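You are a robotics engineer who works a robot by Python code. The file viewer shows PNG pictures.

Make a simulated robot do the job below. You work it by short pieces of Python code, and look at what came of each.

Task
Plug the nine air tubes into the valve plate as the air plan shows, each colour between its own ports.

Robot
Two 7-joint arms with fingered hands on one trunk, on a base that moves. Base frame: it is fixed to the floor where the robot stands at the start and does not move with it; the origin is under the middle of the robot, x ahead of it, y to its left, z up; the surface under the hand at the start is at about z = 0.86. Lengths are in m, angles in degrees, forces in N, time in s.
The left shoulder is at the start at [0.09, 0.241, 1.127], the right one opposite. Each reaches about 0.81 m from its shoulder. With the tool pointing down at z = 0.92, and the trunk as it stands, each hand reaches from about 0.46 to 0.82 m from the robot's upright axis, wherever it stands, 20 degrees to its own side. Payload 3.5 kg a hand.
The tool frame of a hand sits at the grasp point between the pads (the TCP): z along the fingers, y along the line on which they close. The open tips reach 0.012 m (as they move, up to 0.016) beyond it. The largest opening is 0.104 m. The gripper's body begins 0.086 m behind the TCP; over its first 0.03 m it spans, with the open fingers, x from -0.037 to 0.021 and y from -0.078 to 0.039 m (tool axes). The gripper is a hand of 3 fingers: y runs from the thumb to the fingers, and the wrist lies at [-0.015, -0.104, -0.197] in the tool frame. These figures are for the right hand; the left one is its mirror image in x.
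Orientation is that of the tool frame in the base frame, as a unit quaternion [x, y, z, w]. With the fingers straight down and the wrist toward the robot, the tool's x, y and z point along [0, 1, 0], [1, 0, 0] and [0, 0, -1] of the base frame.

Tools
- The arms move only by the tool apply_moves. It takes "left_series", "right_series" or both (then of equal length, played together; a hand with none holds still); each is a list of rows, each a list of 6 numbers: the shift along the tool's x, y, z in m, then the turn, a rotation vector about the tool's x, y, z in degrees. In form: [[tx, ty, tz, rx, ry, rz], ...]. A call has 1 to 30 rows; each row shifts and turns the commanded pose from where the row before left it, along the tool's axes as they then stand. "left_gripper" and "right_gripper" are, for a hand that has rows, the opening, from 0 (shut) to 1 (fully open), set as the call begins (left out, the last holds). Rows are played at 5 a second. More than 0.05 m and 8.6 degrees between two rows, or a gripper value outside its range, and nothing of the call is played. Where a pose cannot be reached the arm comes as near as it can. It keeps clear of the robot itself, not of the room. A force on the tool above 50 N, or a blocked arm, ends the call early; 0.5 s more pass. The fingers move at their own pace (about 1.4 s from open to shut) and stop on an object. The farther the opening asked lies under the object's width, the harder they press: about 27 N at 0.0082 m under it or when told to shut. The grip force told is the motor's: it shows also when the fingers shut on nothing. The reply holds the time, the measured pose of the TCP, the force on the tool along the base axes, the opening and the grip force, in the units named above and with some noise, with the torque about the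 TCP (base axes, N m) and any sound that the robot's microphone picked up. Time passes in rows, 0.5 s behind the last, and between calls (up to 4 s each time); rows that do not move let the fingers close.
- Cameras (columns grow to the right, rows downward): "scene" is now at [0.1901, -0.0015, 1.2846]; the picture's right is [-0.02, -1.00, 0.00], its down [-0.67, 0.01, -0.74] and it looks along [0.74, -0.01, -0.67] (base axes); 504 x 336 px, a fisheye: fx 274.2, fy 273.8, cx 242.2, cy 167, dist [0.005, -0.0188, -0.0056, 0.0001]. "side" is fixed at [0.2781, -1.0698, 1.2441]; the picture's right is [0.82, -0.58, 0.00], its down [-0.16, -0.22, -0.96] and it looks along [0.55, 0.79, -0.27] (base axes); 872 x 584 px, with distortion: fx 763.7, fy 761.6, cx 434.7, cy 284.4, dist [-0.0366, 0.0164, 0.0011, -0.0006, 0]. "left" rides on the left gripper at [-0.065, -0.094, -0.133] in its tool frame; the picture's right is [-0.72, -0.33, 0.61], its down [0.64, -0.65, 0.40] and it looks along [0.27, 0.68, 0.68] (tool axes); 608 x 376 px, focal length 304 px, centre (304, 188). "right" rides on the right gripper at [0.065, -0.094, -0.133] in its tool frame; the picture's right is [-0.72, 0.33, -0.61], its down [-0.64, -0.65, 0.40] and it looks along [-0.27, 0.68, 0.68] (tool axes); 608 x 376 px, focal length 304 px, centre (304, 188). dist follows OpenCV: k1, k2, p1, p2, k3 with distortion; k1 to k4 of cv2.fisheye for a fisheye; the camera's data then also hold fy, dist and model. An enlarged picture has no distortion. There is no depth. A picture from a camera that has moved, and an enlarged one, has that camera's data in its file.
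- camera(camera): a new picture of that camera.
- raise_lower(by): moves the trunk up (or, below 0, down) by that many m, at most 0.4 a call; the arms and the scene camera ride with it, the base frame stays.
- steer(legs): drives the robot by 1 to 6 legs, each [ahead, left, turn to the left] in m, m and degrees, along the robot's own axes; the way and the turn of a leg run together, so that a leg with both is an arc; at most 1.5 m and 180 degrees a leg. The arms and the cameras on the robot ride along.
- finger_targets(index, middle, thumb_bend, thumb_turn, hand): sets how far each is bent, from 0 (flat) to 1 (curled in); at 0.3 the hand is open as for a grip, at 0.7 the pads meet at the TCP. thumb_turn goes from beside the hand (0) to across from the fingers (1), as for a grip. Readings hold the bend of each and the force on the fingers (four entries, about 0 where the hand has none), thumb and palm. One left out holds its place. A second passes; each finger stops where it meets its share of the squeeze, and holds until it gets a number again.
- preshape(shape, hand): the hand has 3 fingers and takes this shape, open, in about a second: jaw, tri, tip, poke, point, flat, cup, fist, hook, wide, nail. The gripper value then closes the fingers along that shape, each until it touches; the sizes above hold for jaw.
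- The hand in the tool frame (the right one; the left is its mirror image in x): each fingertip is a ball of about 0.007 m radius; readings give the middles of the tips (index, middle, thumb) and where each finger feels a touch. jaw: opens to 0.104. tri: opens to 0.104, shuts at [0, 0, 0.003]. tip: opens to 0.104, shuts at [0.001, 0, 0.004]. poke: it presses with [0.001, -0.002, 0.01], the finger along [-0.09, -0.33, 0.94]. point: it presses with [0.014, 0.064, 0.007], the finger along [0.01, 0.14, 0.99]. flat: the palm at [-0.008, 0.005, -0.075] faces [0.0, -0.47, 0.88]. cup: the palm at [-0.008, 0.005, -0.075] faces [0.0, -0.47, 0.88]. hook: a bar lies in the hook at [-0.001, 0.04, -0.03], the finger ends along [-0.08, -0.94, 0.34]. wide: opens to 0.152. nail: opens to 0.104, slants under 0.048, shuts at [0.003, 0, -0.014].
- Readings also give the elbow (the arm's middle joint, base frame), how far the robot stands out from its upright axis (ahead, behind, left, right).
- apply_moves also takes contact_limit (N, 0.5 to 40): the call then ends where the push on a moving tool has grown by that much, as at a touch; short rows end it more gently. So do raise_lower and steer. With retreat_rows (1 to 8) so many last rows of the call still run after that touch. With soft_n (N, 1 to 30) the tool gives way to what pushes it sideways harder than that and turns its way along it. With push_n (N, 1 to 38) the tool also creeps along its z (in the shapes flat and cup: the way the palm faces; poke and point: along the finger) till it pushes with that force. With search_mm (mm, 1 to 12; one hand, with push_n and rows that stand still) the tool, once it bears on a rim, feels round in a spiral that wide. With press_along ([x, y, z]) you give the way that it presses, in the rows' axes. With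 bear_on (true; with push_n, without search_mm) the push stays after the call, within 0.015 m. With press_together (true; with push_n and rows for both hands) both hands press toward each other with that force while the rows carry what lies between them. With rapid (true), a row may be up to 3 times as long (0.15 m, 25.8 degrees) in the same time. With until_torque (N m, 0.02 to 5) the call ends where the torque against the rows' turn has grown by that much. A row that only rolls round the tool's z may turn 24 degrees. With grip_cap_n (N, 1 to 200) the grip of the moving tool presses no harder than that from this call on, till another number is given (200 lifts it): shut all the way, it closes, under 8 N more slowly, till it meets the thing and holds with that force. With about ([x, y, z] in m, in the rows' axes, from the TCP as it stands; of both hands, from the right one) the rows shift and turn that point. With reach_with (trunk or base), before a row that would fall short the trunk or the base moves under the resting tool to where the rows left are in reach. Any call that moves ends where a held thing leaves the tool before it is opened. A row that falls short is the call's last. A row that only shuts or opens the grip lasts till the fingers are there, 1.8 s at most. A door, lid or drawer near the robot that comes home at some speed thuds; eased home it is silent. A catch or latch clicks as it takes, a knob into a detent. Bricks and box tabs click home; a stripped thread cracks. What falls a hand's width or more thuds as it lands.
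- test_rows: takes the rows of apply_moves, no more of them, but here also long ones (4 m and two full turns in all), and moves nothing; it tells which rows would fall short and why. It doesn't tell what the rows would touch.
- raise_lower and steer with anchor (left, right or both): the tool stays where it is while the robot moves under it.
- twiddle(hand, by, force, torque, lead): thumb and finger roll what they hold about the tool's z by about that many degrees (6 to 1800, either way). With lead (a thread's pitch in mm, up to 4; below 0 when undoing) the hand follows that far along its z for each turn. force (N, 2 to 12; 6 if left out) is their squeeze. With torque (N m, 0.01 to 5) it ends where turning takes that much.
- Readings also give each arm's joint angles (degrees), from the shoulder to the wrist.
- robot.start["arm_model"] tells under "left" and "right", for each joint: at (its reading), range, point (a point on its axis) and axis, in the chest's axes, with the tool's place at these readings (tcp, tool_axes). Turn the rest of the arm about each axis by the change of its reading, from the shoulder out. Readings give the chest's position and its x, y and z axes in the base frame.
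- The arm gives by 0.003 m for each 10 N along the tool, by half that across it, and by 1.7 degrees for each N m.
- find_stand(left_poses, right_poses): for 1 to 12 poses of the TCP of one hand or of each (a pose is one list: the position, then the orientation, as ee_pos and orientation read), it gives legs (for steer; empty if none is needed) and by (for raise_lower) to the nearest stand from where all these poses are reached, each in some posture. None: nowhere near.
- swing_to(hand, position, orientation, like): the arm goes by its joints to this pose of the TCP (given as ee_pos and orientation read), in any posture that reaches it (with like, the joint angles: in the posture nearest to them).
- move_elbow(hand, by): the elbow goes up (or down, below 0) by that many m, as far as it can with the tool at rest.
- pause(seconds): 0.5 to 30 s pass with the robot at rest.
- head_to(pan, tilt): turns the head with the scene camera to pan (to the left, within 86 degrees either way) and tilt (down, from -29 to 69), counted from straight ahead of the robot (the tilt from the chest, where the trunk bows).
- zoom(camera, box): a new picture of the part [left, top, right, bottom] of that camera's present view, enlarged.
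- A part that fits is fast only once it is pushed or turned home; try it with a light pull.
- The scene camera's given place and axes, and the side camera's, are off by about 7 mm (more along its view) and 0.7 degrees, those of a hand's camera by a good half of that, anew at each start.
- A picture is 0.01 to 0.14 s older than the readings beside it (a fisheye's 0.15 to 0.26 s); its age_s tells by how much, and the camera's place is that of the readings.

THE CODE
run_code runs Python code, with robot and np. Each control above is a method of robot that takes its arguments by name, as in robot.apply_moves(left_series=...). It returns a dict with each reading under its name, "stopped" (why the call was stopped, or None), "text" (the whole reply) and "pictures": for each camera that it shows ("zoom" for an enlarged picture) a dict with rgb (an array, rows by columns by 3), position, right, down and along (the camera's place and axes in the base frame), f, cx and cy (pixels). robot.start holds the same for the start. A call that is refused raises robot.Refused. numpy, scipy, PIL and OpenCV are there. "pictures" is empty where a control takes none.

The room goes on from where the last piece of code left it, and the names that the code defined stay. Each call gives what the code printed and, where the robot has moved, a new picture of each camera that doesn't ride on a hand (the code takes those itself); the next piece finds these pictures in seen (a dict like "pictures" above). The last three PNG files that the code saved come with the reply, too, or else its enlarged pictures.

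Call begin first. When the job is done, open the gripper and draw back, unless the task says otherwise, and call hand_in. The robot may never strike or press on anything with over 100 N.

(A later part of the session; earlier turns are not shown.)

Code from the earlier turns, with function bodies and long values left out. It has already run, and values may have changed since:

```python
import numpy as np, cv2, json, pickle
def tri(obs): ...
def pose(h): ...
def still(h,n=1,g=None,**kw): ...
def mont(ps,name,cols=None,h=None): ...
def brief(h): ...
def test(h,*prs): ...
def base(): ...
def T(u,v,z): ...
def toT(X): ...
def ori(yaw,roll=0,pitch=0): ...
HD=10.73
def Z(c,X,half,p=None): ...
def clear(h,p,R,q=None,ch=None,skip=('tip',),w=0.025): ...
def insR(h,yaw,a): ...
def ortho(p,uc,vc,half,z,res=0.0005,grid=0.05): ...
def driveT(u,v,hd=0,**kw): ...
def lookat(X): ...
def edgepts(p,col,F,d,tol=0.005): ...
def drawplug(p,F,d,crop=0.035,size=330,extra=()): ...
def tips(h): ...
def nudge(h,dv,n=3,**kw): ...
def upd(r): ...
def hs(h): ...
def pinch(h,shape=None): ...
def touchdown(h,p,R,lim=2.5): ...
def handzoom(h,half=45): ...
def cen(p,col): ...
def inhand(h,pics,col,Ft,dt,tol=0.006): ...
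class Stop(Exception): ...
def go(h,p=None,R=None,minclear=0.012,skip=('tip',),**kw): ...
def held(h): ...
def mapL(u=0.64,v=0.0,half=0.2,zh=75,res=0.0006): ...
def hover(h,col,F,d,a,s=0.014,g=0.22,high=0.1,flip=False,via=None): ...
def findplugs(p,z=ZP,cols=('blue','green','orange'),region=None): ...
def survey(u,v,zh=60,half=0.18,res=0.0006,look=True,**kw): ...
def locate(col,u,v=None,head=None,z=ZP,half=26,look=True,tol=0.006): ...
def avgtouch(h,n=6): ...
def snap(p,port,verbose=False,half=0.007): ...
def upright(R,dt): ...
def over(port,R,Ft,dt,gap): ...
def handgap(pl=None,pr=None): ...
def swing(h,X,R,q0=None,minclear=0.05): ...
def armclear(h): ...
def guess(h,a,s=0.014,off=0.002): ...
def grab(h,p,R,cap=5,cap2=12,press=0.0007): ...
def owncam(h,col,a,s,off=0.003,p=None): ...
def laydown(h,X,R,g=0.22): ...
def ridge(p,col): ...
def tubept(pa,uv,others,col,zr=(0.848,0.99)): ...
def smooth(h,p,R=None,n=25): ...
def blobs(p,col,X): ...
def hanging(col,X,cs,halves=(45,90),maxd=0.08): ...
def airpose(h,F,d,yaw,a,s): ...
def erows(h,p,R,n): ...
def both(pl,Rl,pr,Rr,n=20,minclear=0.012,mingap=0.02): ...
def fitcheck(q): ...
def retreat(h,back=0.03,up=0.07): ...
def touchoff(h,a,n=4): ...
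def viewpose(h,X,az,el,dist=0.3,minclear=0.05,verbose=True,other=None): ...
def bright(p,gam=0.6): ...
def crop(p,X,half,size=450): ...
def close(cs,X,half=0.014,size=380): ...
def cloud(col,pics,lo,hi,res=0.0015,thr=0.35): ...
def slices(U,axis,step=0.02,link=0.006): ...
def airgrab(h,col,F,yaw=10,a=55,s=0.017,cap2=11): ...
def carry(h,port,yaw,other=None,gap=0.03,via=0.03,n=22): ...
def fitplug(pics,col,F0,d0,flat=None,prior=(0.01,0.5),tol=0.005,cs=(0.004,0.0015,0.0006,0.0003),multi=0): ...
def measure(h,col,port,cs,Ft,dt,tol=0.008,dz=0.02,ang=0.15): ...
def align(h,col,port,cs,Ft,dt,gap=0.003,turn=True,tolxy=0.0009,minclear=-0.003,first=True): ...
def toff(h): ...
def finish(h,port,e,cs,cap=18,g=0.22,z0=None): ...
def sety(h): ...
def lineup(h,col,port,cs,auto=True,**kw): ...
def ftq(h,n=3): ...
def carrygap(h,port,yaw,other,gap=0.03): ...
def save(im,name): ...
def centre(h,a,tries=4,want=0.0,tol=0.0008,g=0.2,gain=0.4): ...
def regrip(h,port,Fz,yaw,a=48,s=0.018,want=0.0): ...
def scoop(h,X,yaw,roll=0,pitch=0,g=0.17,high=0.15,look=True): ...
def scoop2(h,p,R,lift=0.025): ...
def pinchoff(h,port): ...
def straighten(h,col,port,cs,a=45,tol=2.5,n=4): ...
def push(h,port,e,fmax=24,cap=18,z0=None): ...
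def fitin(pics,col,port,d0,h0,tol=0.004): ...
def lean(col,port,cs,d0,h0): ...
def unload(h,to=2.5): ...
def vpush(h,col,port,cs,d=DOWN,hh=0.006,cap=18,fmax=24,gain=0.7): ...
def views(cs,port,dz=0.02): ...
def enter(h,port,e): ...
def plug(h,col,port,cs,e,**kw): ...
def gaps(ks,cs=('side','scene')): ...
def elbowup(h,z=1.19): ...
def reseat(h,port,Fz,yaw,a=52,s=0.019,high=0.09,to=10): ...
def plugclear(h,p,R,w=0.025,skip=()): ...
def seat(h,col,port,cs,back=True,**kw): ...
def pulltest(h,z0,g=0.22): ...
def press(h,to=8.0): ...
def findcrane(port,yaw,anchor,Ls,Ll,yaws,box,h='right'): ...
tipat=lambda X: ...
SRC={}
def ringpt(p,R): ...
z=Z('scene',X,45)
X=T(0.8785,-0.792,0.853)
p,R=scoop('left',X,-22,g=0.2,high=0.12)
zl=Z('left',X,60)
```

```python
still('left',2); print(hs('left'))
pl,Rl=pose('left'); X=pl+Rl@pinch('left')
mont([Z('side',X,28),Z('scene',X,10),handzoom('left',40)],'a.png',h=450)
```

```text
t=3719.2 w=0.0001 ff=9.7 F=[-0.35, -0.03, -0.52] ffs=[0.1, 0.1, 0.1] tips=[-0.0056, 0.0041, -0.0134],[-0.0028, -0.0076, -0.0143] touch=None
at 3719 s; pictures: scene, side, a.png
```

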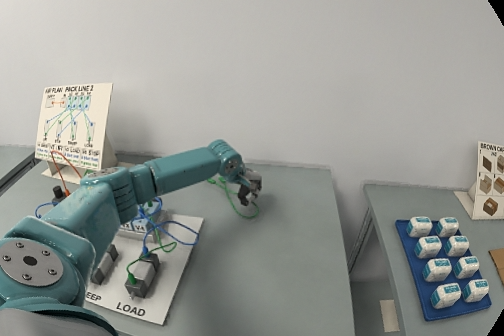

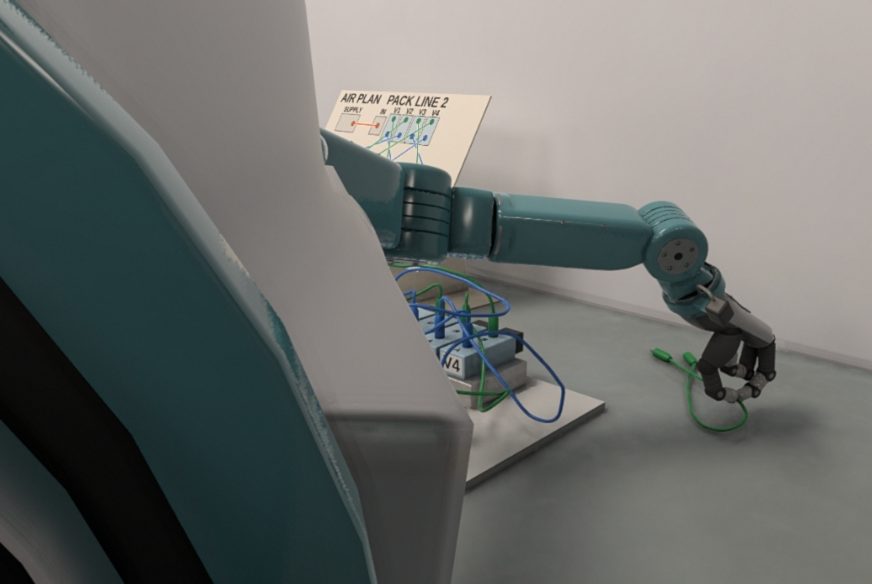

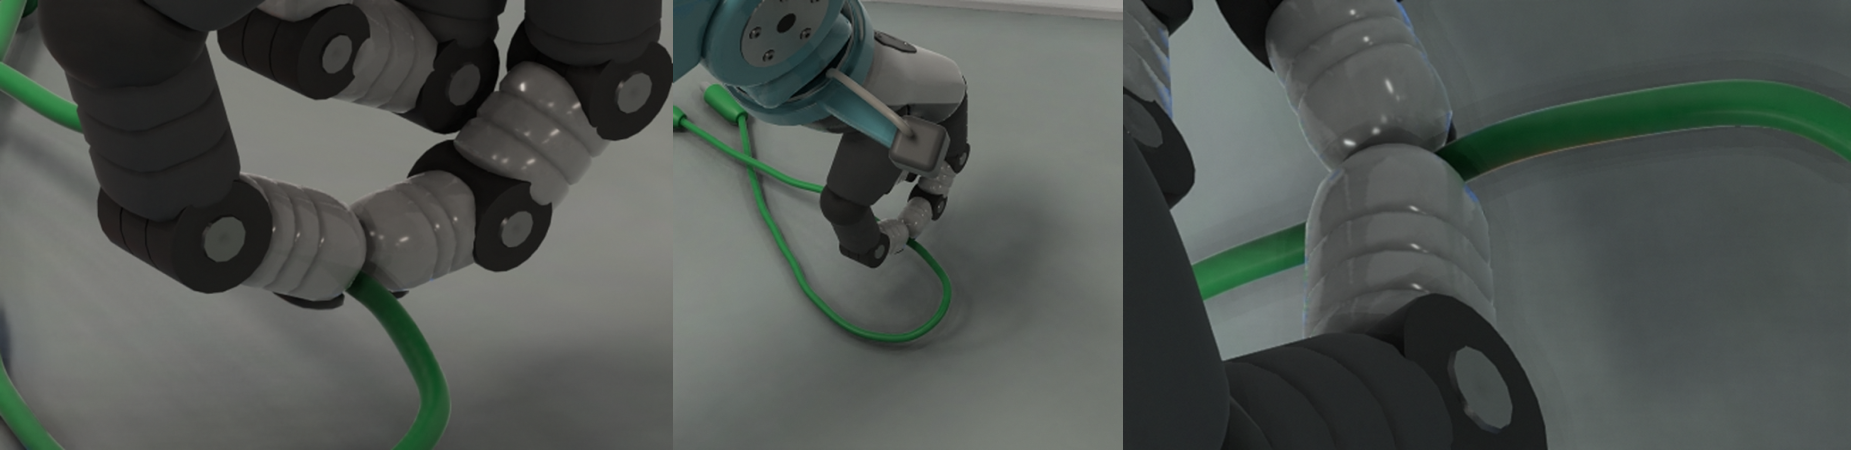

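```python
Rn=ori(-12,-10,0); tgt=T(0.76,-0.85,0.905)-Rn@pinch('left')
print(clear('left',tgt,Rn))
smooth('left',tgt,Rn,n=30)
X=T(0.8,-0.82,0.87); lookat(X)
z=Z('scene',X,50)
mont([ortho(z,0.83,-0.80,0.18,0.8525,res=0.0006),Z('side',X,120),handzoom('left',70)],'a.png',h=500); print(hs('left'))
```

```text
(0.0475, 'fing', 'table')
t=3726.4 w=0.0001 ff=9.6 F=[-0.5, 0.0, -0.2] ffs=[0.0, 0.1, 0.1] tips=[-0.0056, 0.0041, -0.0134],[-0.0028, -0.0076, -0.0143] touch=None
at 3726 s; pictures: scene, side, a.png
```

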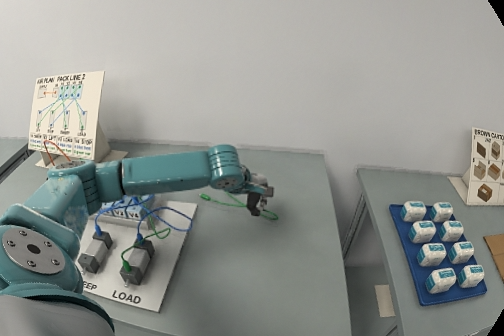

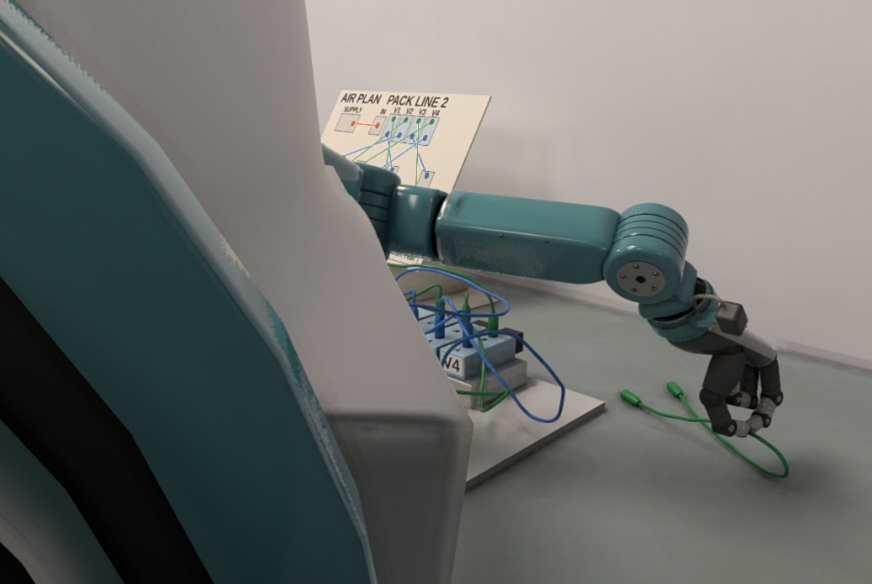

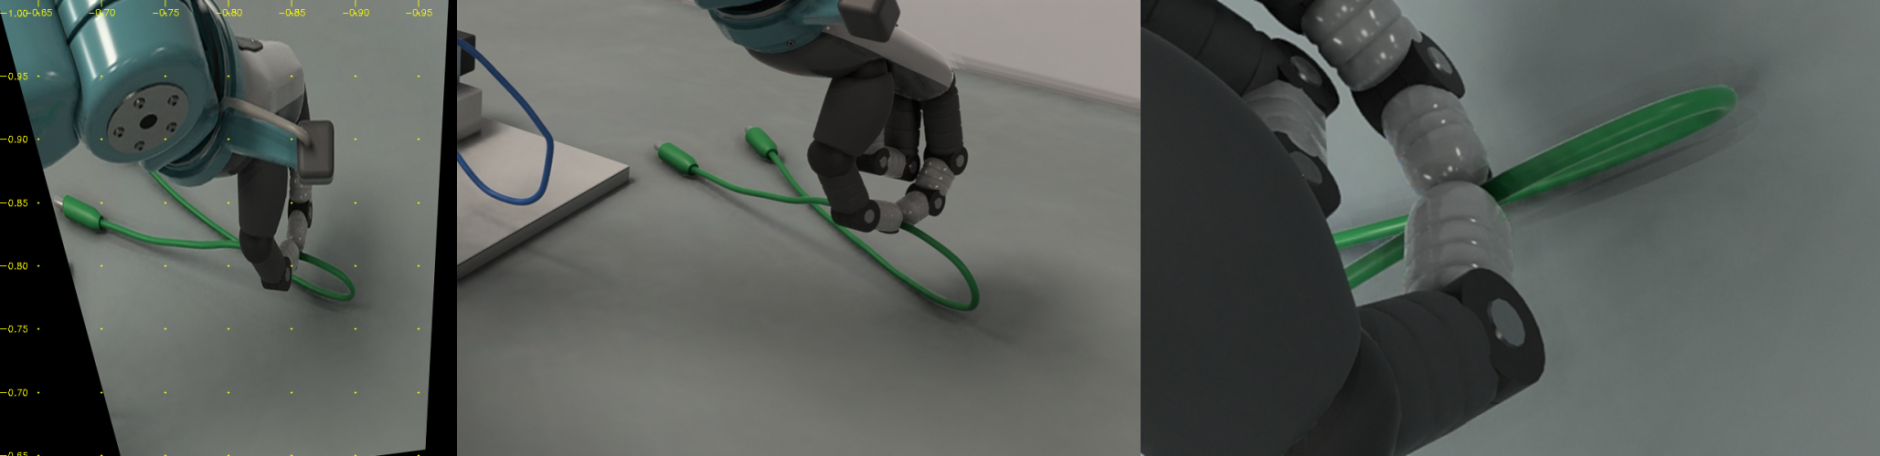

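```python
b=base(); dh=HD-b[2]; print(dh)
r=upd(robot.steer(legs=[[0.0,0.0,float(dh)]],anchor='left')); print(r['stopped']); b=base(); print(toT([b[0],b[1],0]),b[2]-HD)
print(toT(pose('left')[0]),toT(pose('right')[0]))
Rr=insR('right',0,50)
go('right',T(0.74,-0.97,0.98),Rr,g=0.2,quiet=True)
X=T(0.755,-0.885,0.885); lookat(X)
pics=[Z('scene',X,22),Z('right',X,70),Z('left',X,70)]
mont(pics,'a.png',h=450); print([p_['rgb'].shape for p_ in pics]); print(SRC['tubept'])
```

```text
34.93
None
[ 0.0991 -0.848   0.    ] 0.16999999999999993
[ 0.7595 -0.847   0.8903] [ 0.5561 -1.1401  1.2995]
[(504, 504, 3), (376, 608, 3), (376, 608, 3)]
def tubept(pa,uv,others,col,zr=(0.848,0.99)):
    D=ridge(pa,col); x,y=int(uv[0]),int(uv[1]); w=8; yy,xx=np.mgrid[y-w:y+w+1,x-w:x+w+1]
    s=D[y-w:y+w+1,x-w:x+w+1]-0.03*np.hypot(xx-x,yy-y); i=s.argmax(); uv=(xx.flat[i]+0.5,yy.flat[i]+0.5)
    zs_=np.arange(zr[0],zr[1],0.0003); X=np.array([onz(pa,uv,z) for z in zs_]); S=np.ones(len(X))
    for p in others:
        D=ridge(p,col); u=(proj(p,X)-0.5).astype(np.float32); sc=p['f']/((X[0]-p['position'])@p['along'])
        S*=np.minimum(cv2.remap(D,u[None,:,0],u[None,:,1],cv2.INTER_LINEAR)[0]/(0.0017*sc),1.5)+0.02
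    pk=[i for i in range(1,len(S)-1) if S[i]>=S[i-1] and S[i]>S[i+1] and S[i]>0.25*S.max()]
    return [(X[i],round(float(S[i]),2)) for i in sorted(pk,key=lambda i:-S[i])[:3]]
at 3737 s; pictures: scene, side, a.png
```

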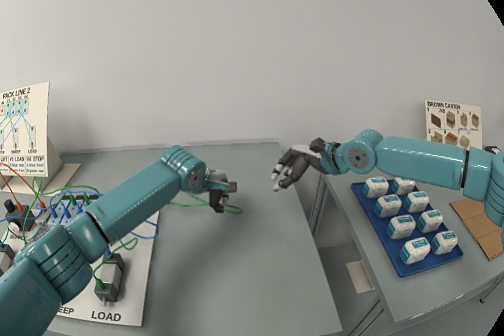

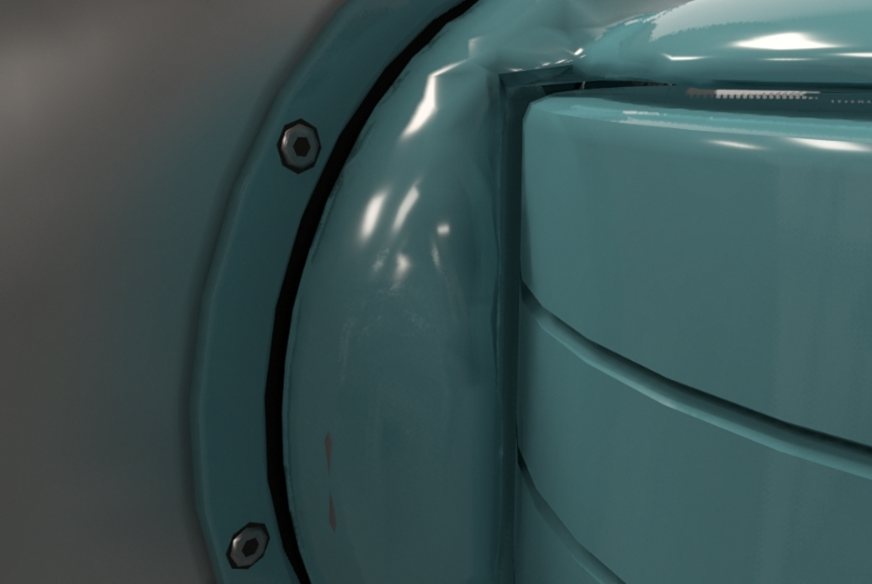

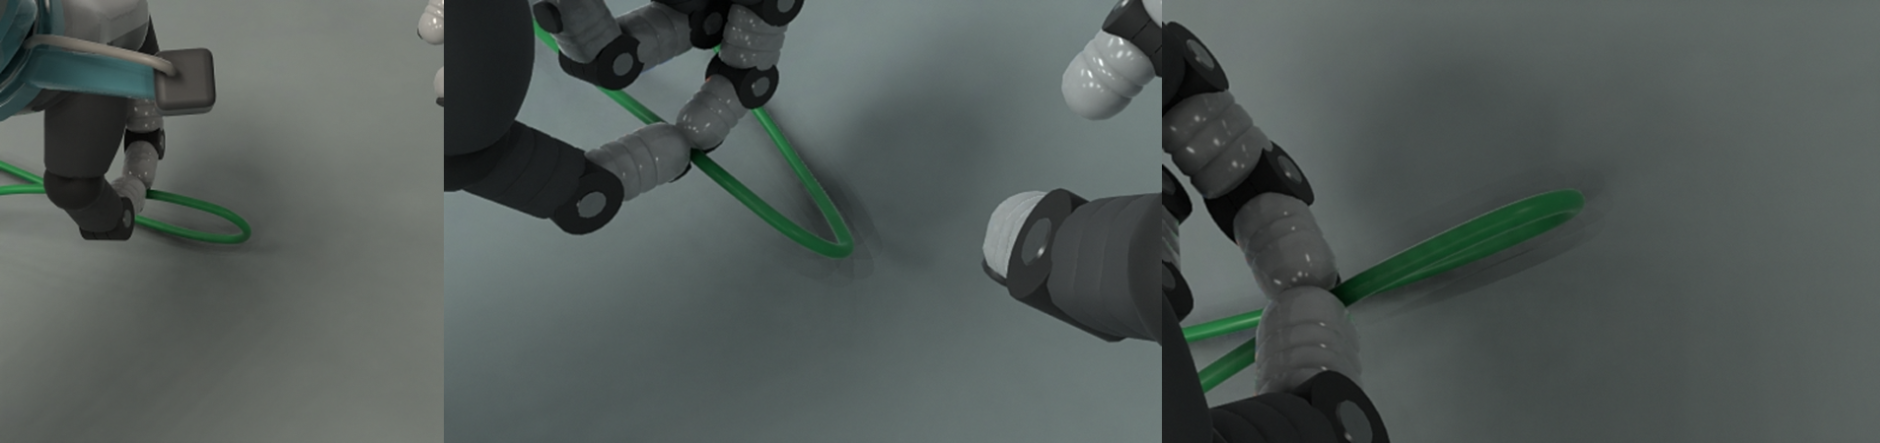

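```python
k=376/443
for uv in ((730,182),(765,214),(795,238),(822,251),(846,243),(815,192)):
    c=tubept(pics[1],((uv[0]-444)*k,uv[1]*k),[pics[0],pics[2]],'green',zr=(0.85,0.92)); print(uv,[(toT(x).round(4).tolist(),s) for x,s in c])
pl,Rl=pose('left'); Xl=pl+Rl@pinch('left')
for roll in (-10,-20,-30):
    Rn=ori(-8,roll,0); pn=Xl-Rn@pinch('left')
    for a in (40,50):
        Rr=insR('right',-12,a); pr=T(0.745,-0.893,0.888)-Rr@pinch('right')
        print(roll,a,handgap((pn,Rn),(pr,Rr)),clear('right',pr,Rr,skip=('tip',)),clear('left',pn,Rn),test('left',(pn,Rn))[:22],test('right',(pr,Rr))[:22])
```

```text
(730, 182) [([0.752, -0.8676, 0.9004], 1.59)]
(765, 214) [([0.7484, -0.8808, 0.8977], 1.73)]
(795, 238) [([0.748, -0.8896, 0.892], 1.66)]
(822, 251) [([0.7498, -0.8937, 0.8851], 0.65)]
(846, 243) [([0.7566, -0.8954, 0.8746], 0.75), ([0.7586, -0.8934, 0.8701], 0.37)]
(815, 192) [([0.7805, -0.866, 0.8557], 0.64)]
-10 40 0.026 (0.041, 'mid', 'table') (0.0476, 'fing', 'table') every row is in reach
 every row is in reach

-10 50 0.0 (0.0449, 'thumb', 'table') (0.0476, 'fing', 'table') every row is in reach
 every row is in reach

-20 40 0.029 (0.041, 'mid', 'table') (0.0475, 'thumb', 'table') every row is in reach
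 every row is in reach

-20 50 0.024 (0.0449, 'thumb', 'table') (0.0475, 'thumb', 'table') every row is in reach
 every row is in reach

-30 40 0.026 (0.041, 'mid', 'table') (0.0469, 'thumb', 'table') every row is in reach
 every row is in reach

-30 50 0.026 (0.0449, 'thumb', 'table') (0.0469, 'thumb', 'table') every row is in reach
 every row is in reach
at 3737 s; pictures: scene, side
```

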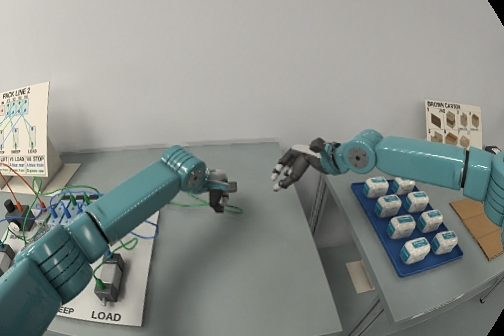

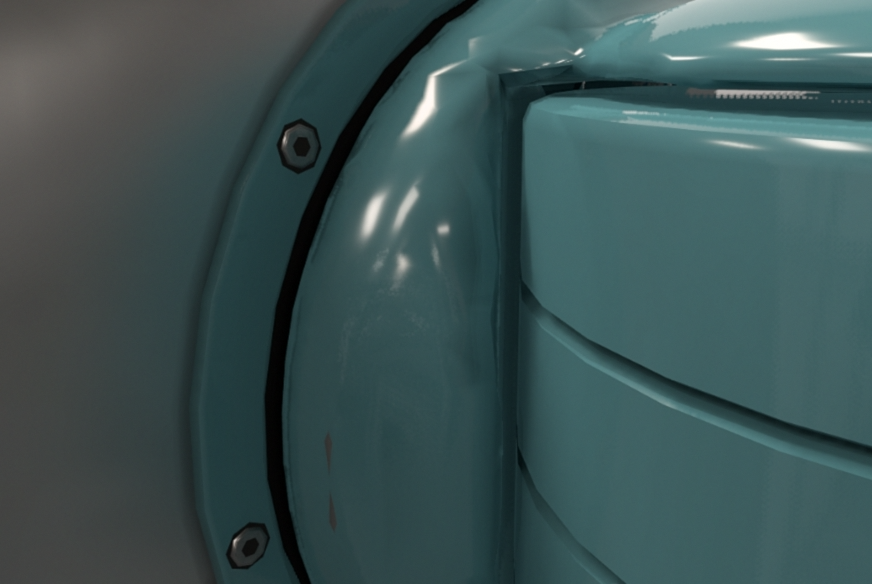

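```python
Rr=insR('right',-10,37); Xg=T(0.748,-0.8895,0.892); pr=Xg+Rr[:,2]*0.0025-Rr@pinch('right')
print(handgap(pose('left'),(pr,Rr)),clear('right',pr,Rr,skip=('tip',)))
go('right',pr-Rr[:,2]*0.04,Rr,g=0.18,fix=1,quiet=True); go('right',pr,Rr,step=0.006,fix=1,quiet=True)
im=[Z('scene',Xg,14),Z('left',Xg,50)]
still('right',10,g=0.0,grip_cap_n=6); print(hs('right'))
mont(im+[Z('scene',Xg,14),Z('left',Xg,50)],'a.png',h=380)
```

```text
0.027 (0.0415, 'mid', 'table')
t=3743.5 w=0.0 ff=5.9 F=[-0.01, -0.44, 0.0] ffs=[0.0, 0.0, 0.0] tips=[0.0013, 0.0063, 0.0051],[0.0016, -0.0077, 0.0039] touch=None
at 3744 s; pictures: scene, side, a.png
```

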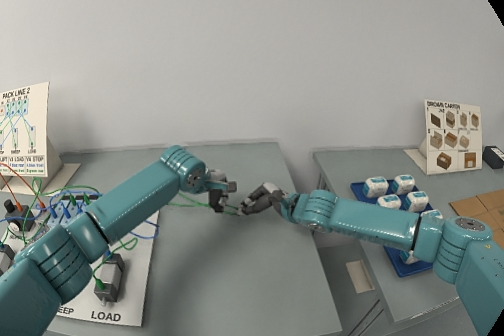

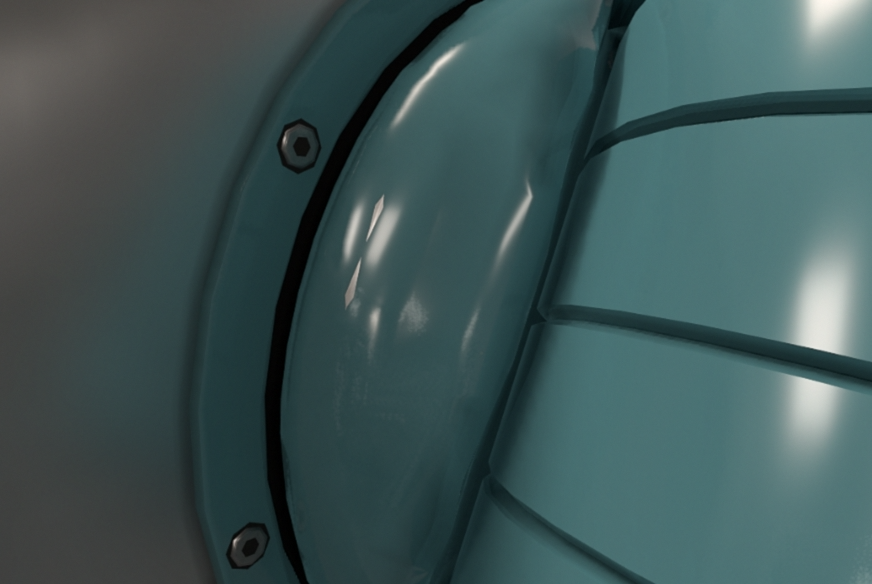

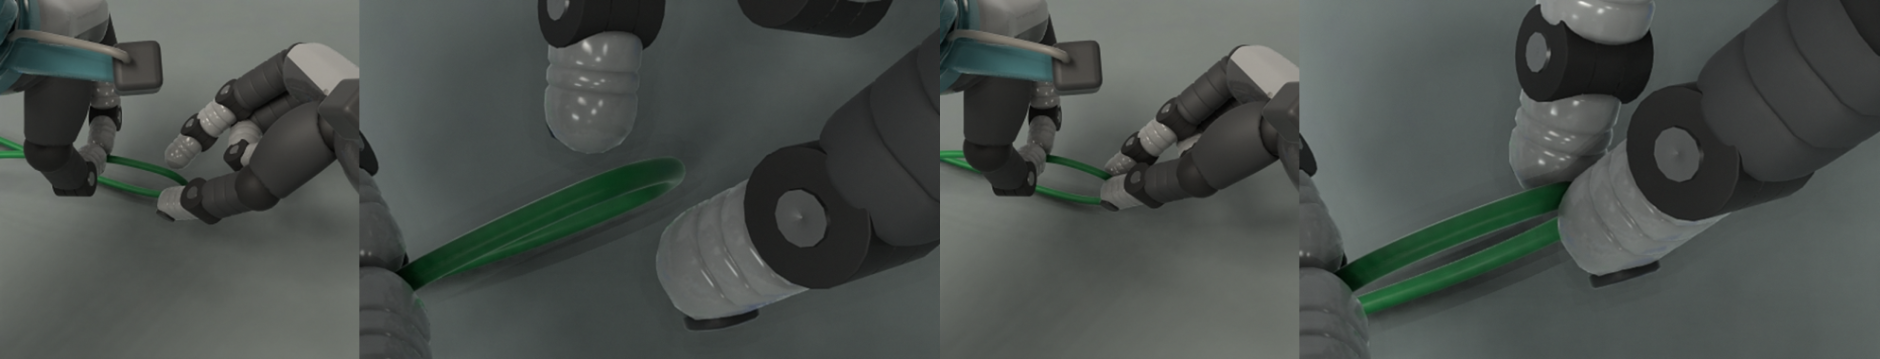

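```python
still('right',5,g=0.2); go('right',pr-Rr[:,2]*0.035,Rr,step=0.008,fix=1,quiet=True)
X=T(0.755,-0.885,0.885)
pics=[Z('scene',X,16),Z('right',X,55),Z('left',X,55)]
mont(pics,'a.png',h=376); print(hs('left'))
```

```text
t=3747.3 w=0.0001 ff=10.0 F=[-0.2, 0.2, -0.4] ffs=[0.1, 0.0, 0.0] tips=[-0.0056, 0.0041, -0.0134],[-0.0028, -0.0076, -0.0143] touch=None
at 3747 s; pictures: scene, side, a.png
```

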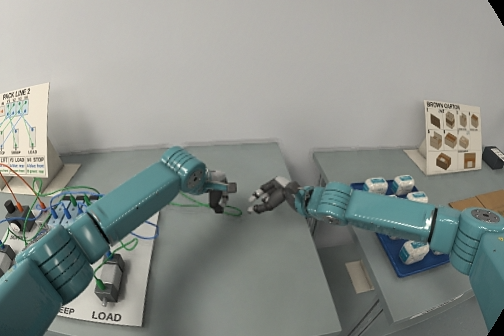

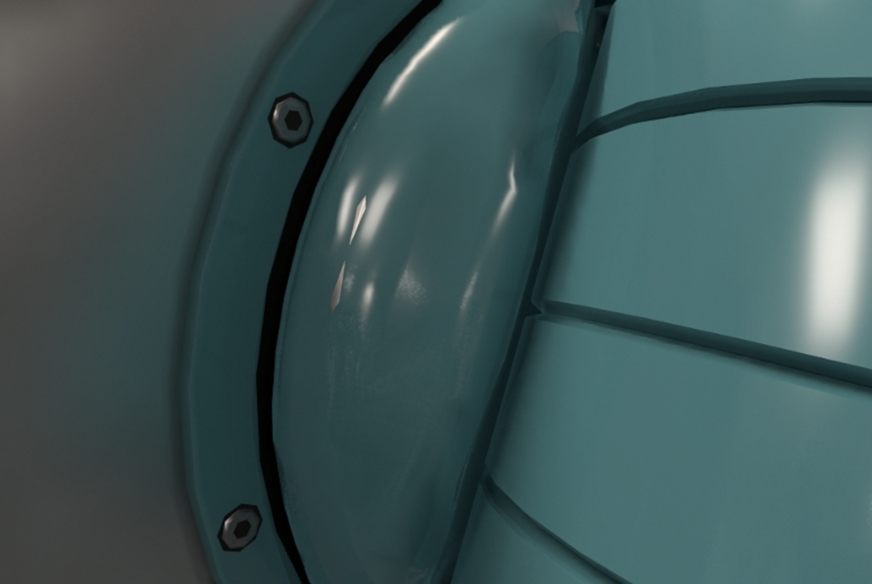

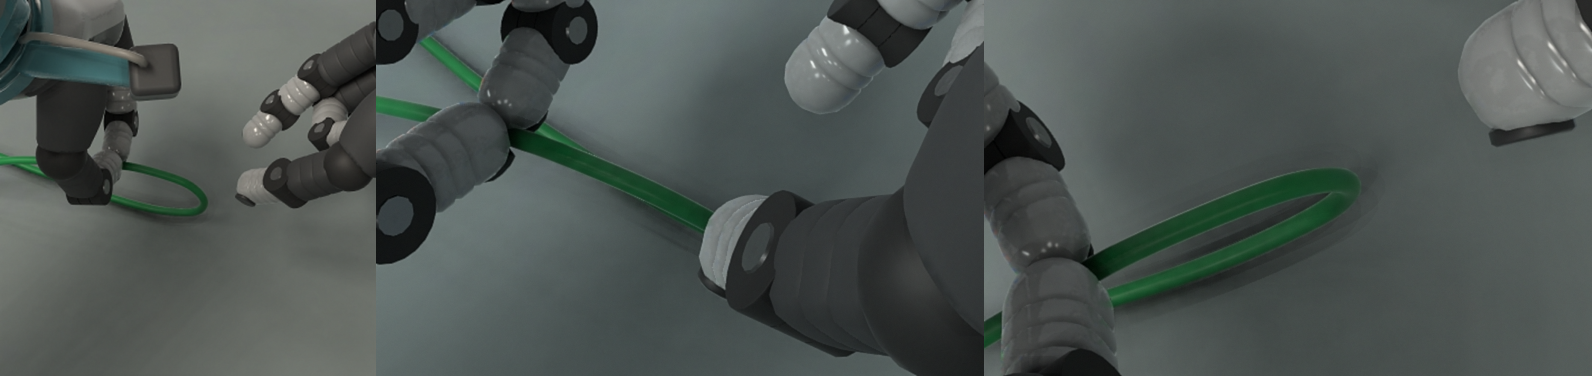

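```python
k=504/376
A,e=tri([(pics[0],np.array([204.5,203])*k),(pics[2],np.array([370,187.]))]); print(toT(A),e)
for uv in ((160,172),(185,182),(197,190),(185,212),(160,209)):
    c=tubept(pics[0],(uv[0]*k,uv[1]*k),[pics[2]],'green',zr=(0.85,0.92)); print(uv,[(toT(x).round(4).tolist(),s) for x,s in c])
Rr=insR('right',-10,35); pr=A+T(0,0.013,0.003)-T(0,0,0)-Rr@pinch('right')
print(toT(pr),handgap(pose('left'),(pr,Rr)),clear('right',pr,Rr,skip=('tip',)))
```

```text
[ 0.7515 -0.893   0.8772] [0.0003, 0.0003]
(160, 172) [([0.7547, -0.8708, 0.8956], 1.52), ([0.7341, -0.87, 0.9154], 1.24)]
(185, 182) [([0.7522, -0.8828, 0.8911], 1.51), ([0.7336, -0.8817, 0.9091], 1.31)]
(197, 190) [([0.7522, -0.8893, 0.8845], 1.38), ([0.7412, -0.8885, 0.8953], 1.34)]
(185, 212) [([0.7648, -0.8837, 0.8581], 1.19)]
(160, 209) [([0.7734, -0.8713, 0.8521], 1.15)]
[ 0.751  -0.8829  0.8822] 0.02 (0.0298, 'mid', 'table')
at 3747 s; pictures: none, as the robot has not moved
```

```python
Rr=insR('right',-10,33); pr=T(0.7545,-0.8785,0.876)-Rr@pinch('right')
print(handgap(pose('left'),(pr,Rr)),clear('right',pr,Rr,skip=('tip',)))
go('right',pr+T(-0.006,-0.035,0.008)-T(0,0,0),Rr,g=0.22,fix=1,quiet=True); go('right',pr,Rr,step=0.006,fix=1,quiet=True)
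Xg=T(0.755,-0.875,0.885)
im=[Z('left',Xg,50)]
still('right',10,g=0.0,grip_cap_n=6); print(hs('right')); im+=[Z('left',Xg,50)]
p2=pr+T(-0.001,-0.006,0.014)-T(0,0,0); print(handgap(pose('left'),(p2,Rr)))
go('right',p2,Rr,step=0.004,quiet=True)
mont(im+[Z('scene',Xg,14),Z('left',Xg,50),Z('right',Xg,60)],'a.png',cols=3,h=380)
```

```text
0.019 (0.0243, 'mid', 'table')
t=3754.0 w=0.0 ff=6.0 F=[0.06, 0.03, 0.02] ffs=[0.0, 0.0, 0.1] tips=[0.0033, 0.0043, 0.0039],[-0.0006, -0.0051, 0.0039] touch=None
0.023
at 3756 s; pictures: scene, side, a.png
```

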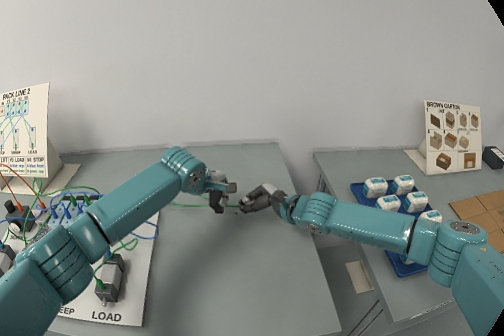

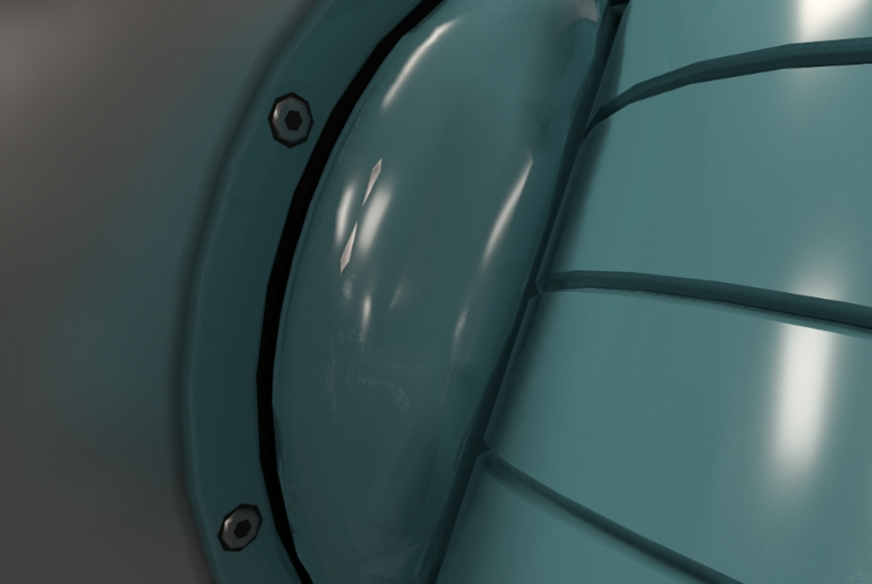

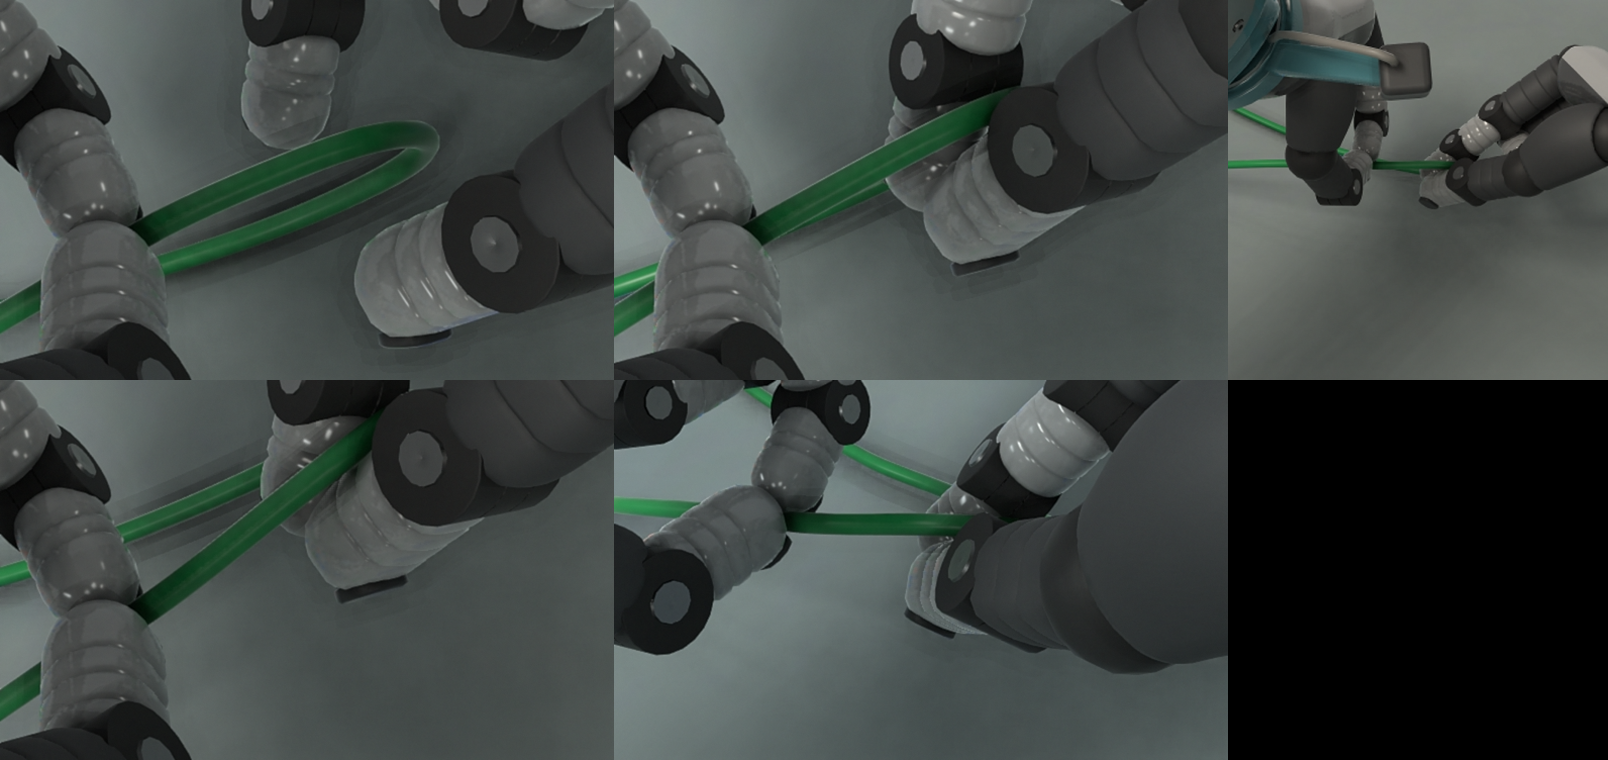

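```python
still('left',5,g=0.2)
pl,Rl=pose('left'); p2=pl+T(0,0.004,-0.021)-T(0,0,0); print(handgap((p2,Rl),pose('right')),clear('left',p2,Rl,skip=('tip',)))
go('left',p2,Rl,step=0.005,fix=1,quiet=True)
Xg=p2+Rl@pinch('left'); print(toT(Xg))
mont([Z('scene',Xg,12),Z('left',Xg,50),Z('right',Xg,60)],'a.png',h=380)
```

```text
0.024 (0.0267, 'fing', 'table')
[ 0.7593 -0.8434  0.8841]
at 3760 s; pictures: scene, side, a.png
```

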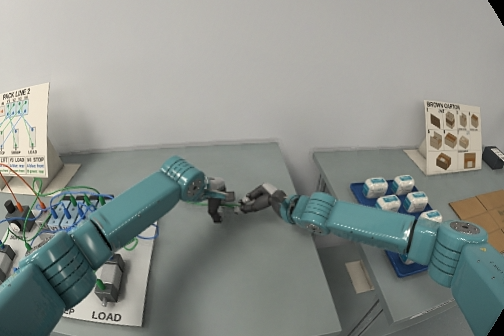

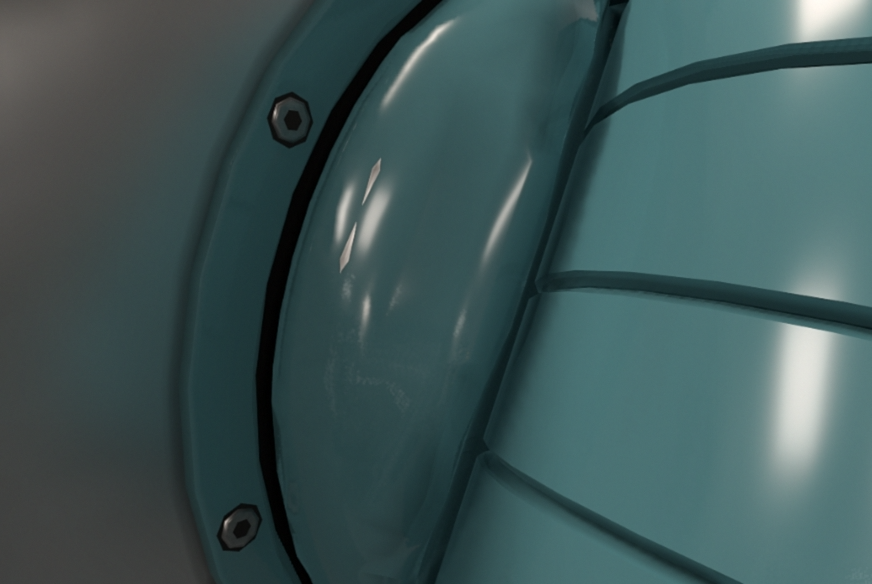

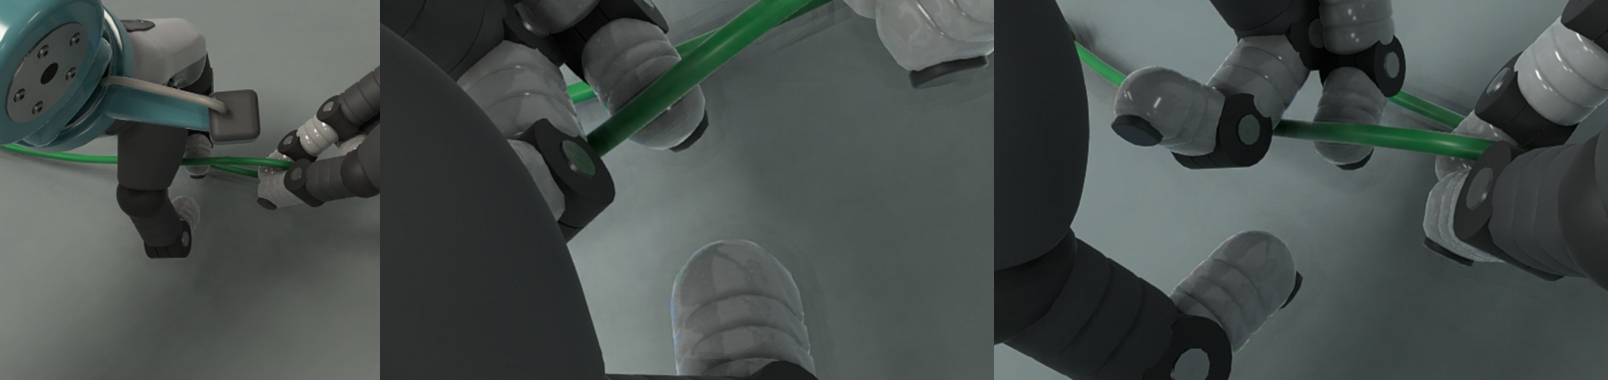

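```python
still('left',10,g=0.0,grip_cap_n=5); still('left',3,g=0.0,grip_cap_n=10)
pl,Rl=pose('left'); go('left',pl+[0,0,0.012],Rl,step=0.004,quiet=True)
im=[Z('right',Xg,60)]
still('right',6,g=0.3); pr,Rr=pose('right')
go('right',pr+T(-0.008,-0.05,0.02)-T(0,0,0),Rr,step=0.008,quiet=True); go('right',T(0.68,-1.02,1.05),Rr,quiet=True)
im+=[handzoom('left',60),Z('scene',Xg,35)]
mont(im,'a.png',h=380); print(hs('left'))
```

```text
t=3772.2 w=0.0 ff=9.9 F=[0.7, 0.7, 0.9] ffs=[0.0, 0.0, 0.0] tips=[-0.0042, 0.0044, -0.0124],[-0.0009, -0.0054, -0.0148] touch=None
at 3773 s; pictures: scene, side, a.png
```

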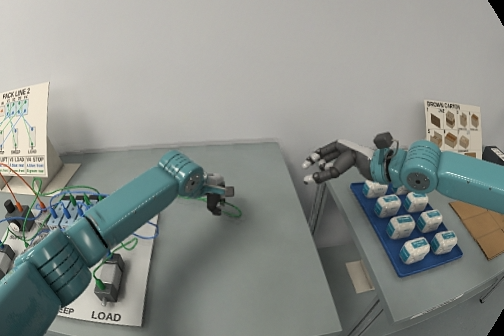

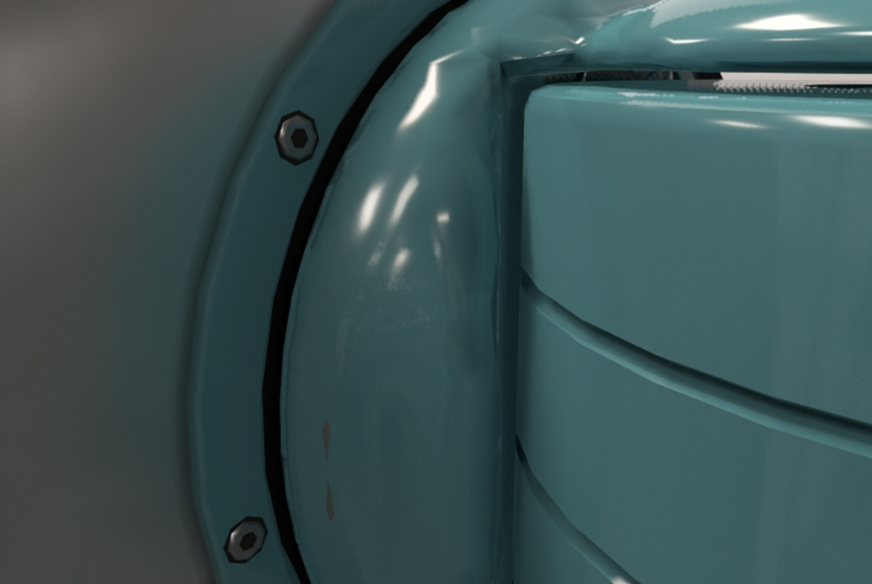

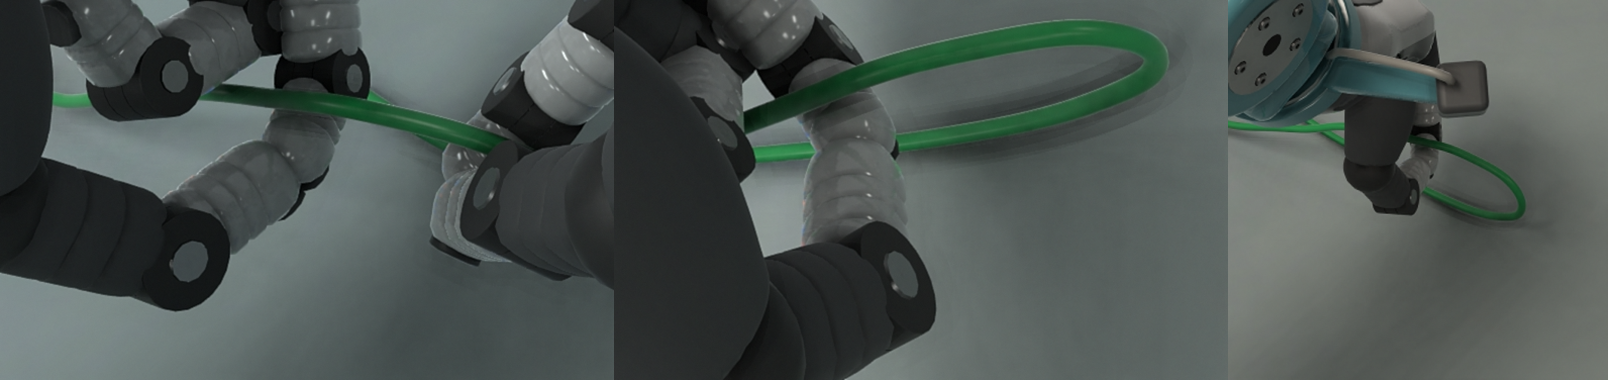

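```python
Rl=ori(-10,-12,0)
smooth('left',T(0.78,-0.78,1.02),Rl,n=22); lookat(T(0.79,-0.76,0.98))
im=[Z('scene',T(0.79,-0.76,0.95),60),handzoom('left',70)]
smooth('left',T(0.76,-0.75,1.24),Rl,n=30); lookat(T(0.76,-0.75,1.08))
im+=[Z('scene',T(0.76,-0.75,1.08),90),handzoom('left',70)]
mont(im,'a.png',h=420); print(hs('left'))
```

```text
t=3788.3 w=0.0 ff=10.1 F=[-0.8, 0.0, 0.2] ffs=[0.1, 0.0, 0.0] tips=[-0.0042, 0.0044, -0.0124],[-0.0009, -0.0054, -0.0148] touch=None
at 3789 s; pictures: scene, side, a.png
```

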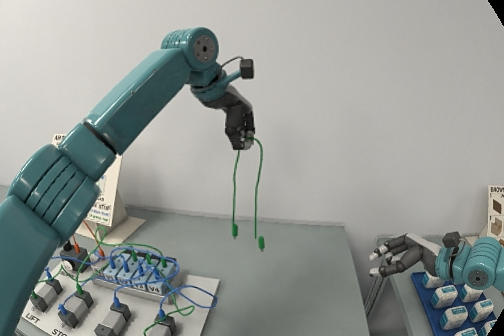

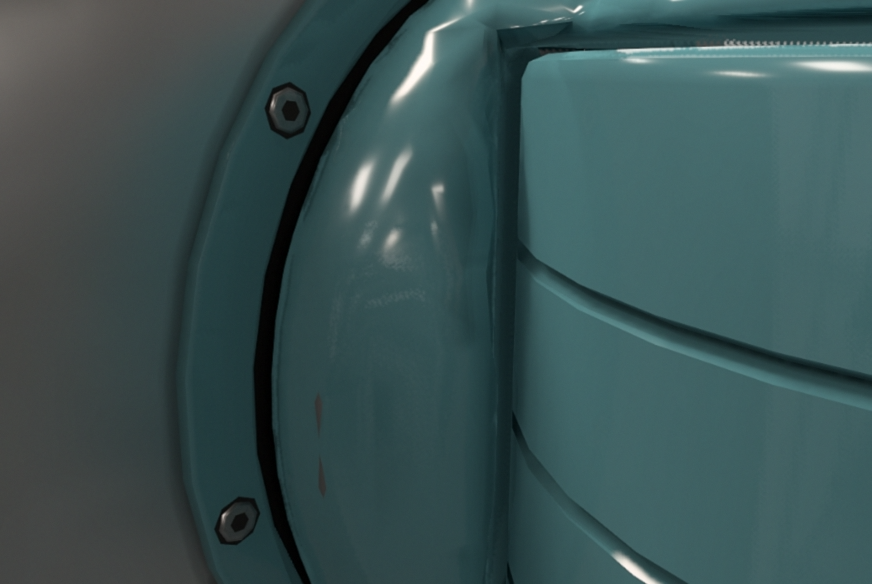

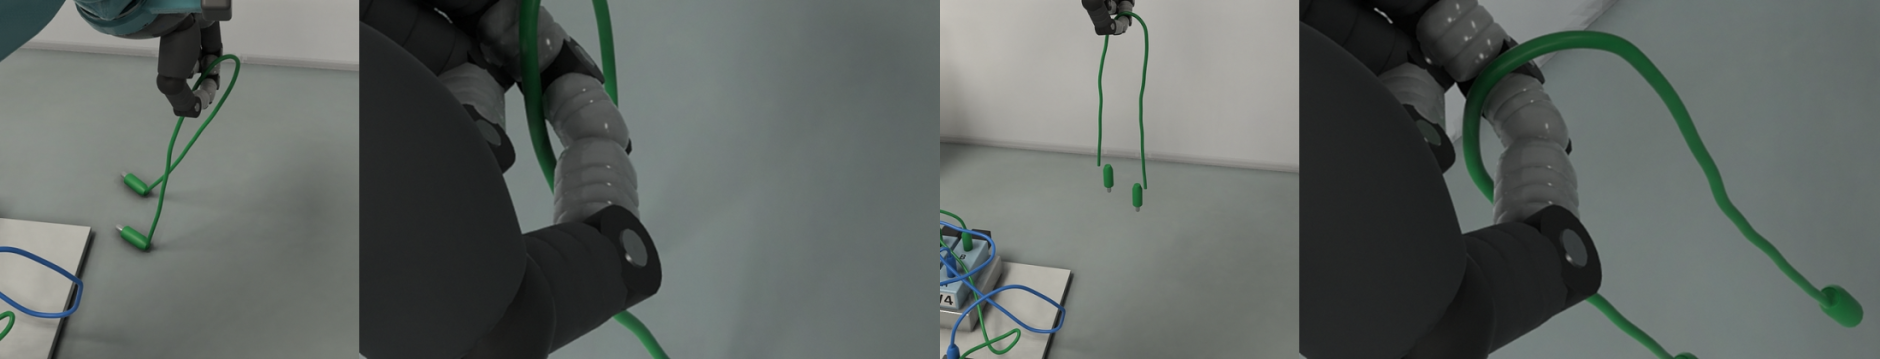

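```python
go('right',T(0.56,-1.15,1.28),ori(30,10,-10),g=0.33,quiet=True)
smooth('left',T(0.63,-0.88,1.38),ori(-8,-25,0),n=30)
driveT(0.10,-0.40)
go('right',T(0.62,-0.60,1.18),insR('right',20,50),g=0.33,quiet=True); elbowup('right',1.22)
upd(robot.pause(seconds=18))
pl,Rl=pose('left'); print(toT(pl)); X=ringpt(pl,Rl)+[0,0,-0.22]; lookat(X)
mont([Z('scene',X,60),Z('right',X,130)],'a.png',h=450)
```

```text
base [ 0.0978 -0.3946] 1.0
[ 0.6306 -0.4223  1.3827]
at 3826 s; pictures: scene, side, a.png
```

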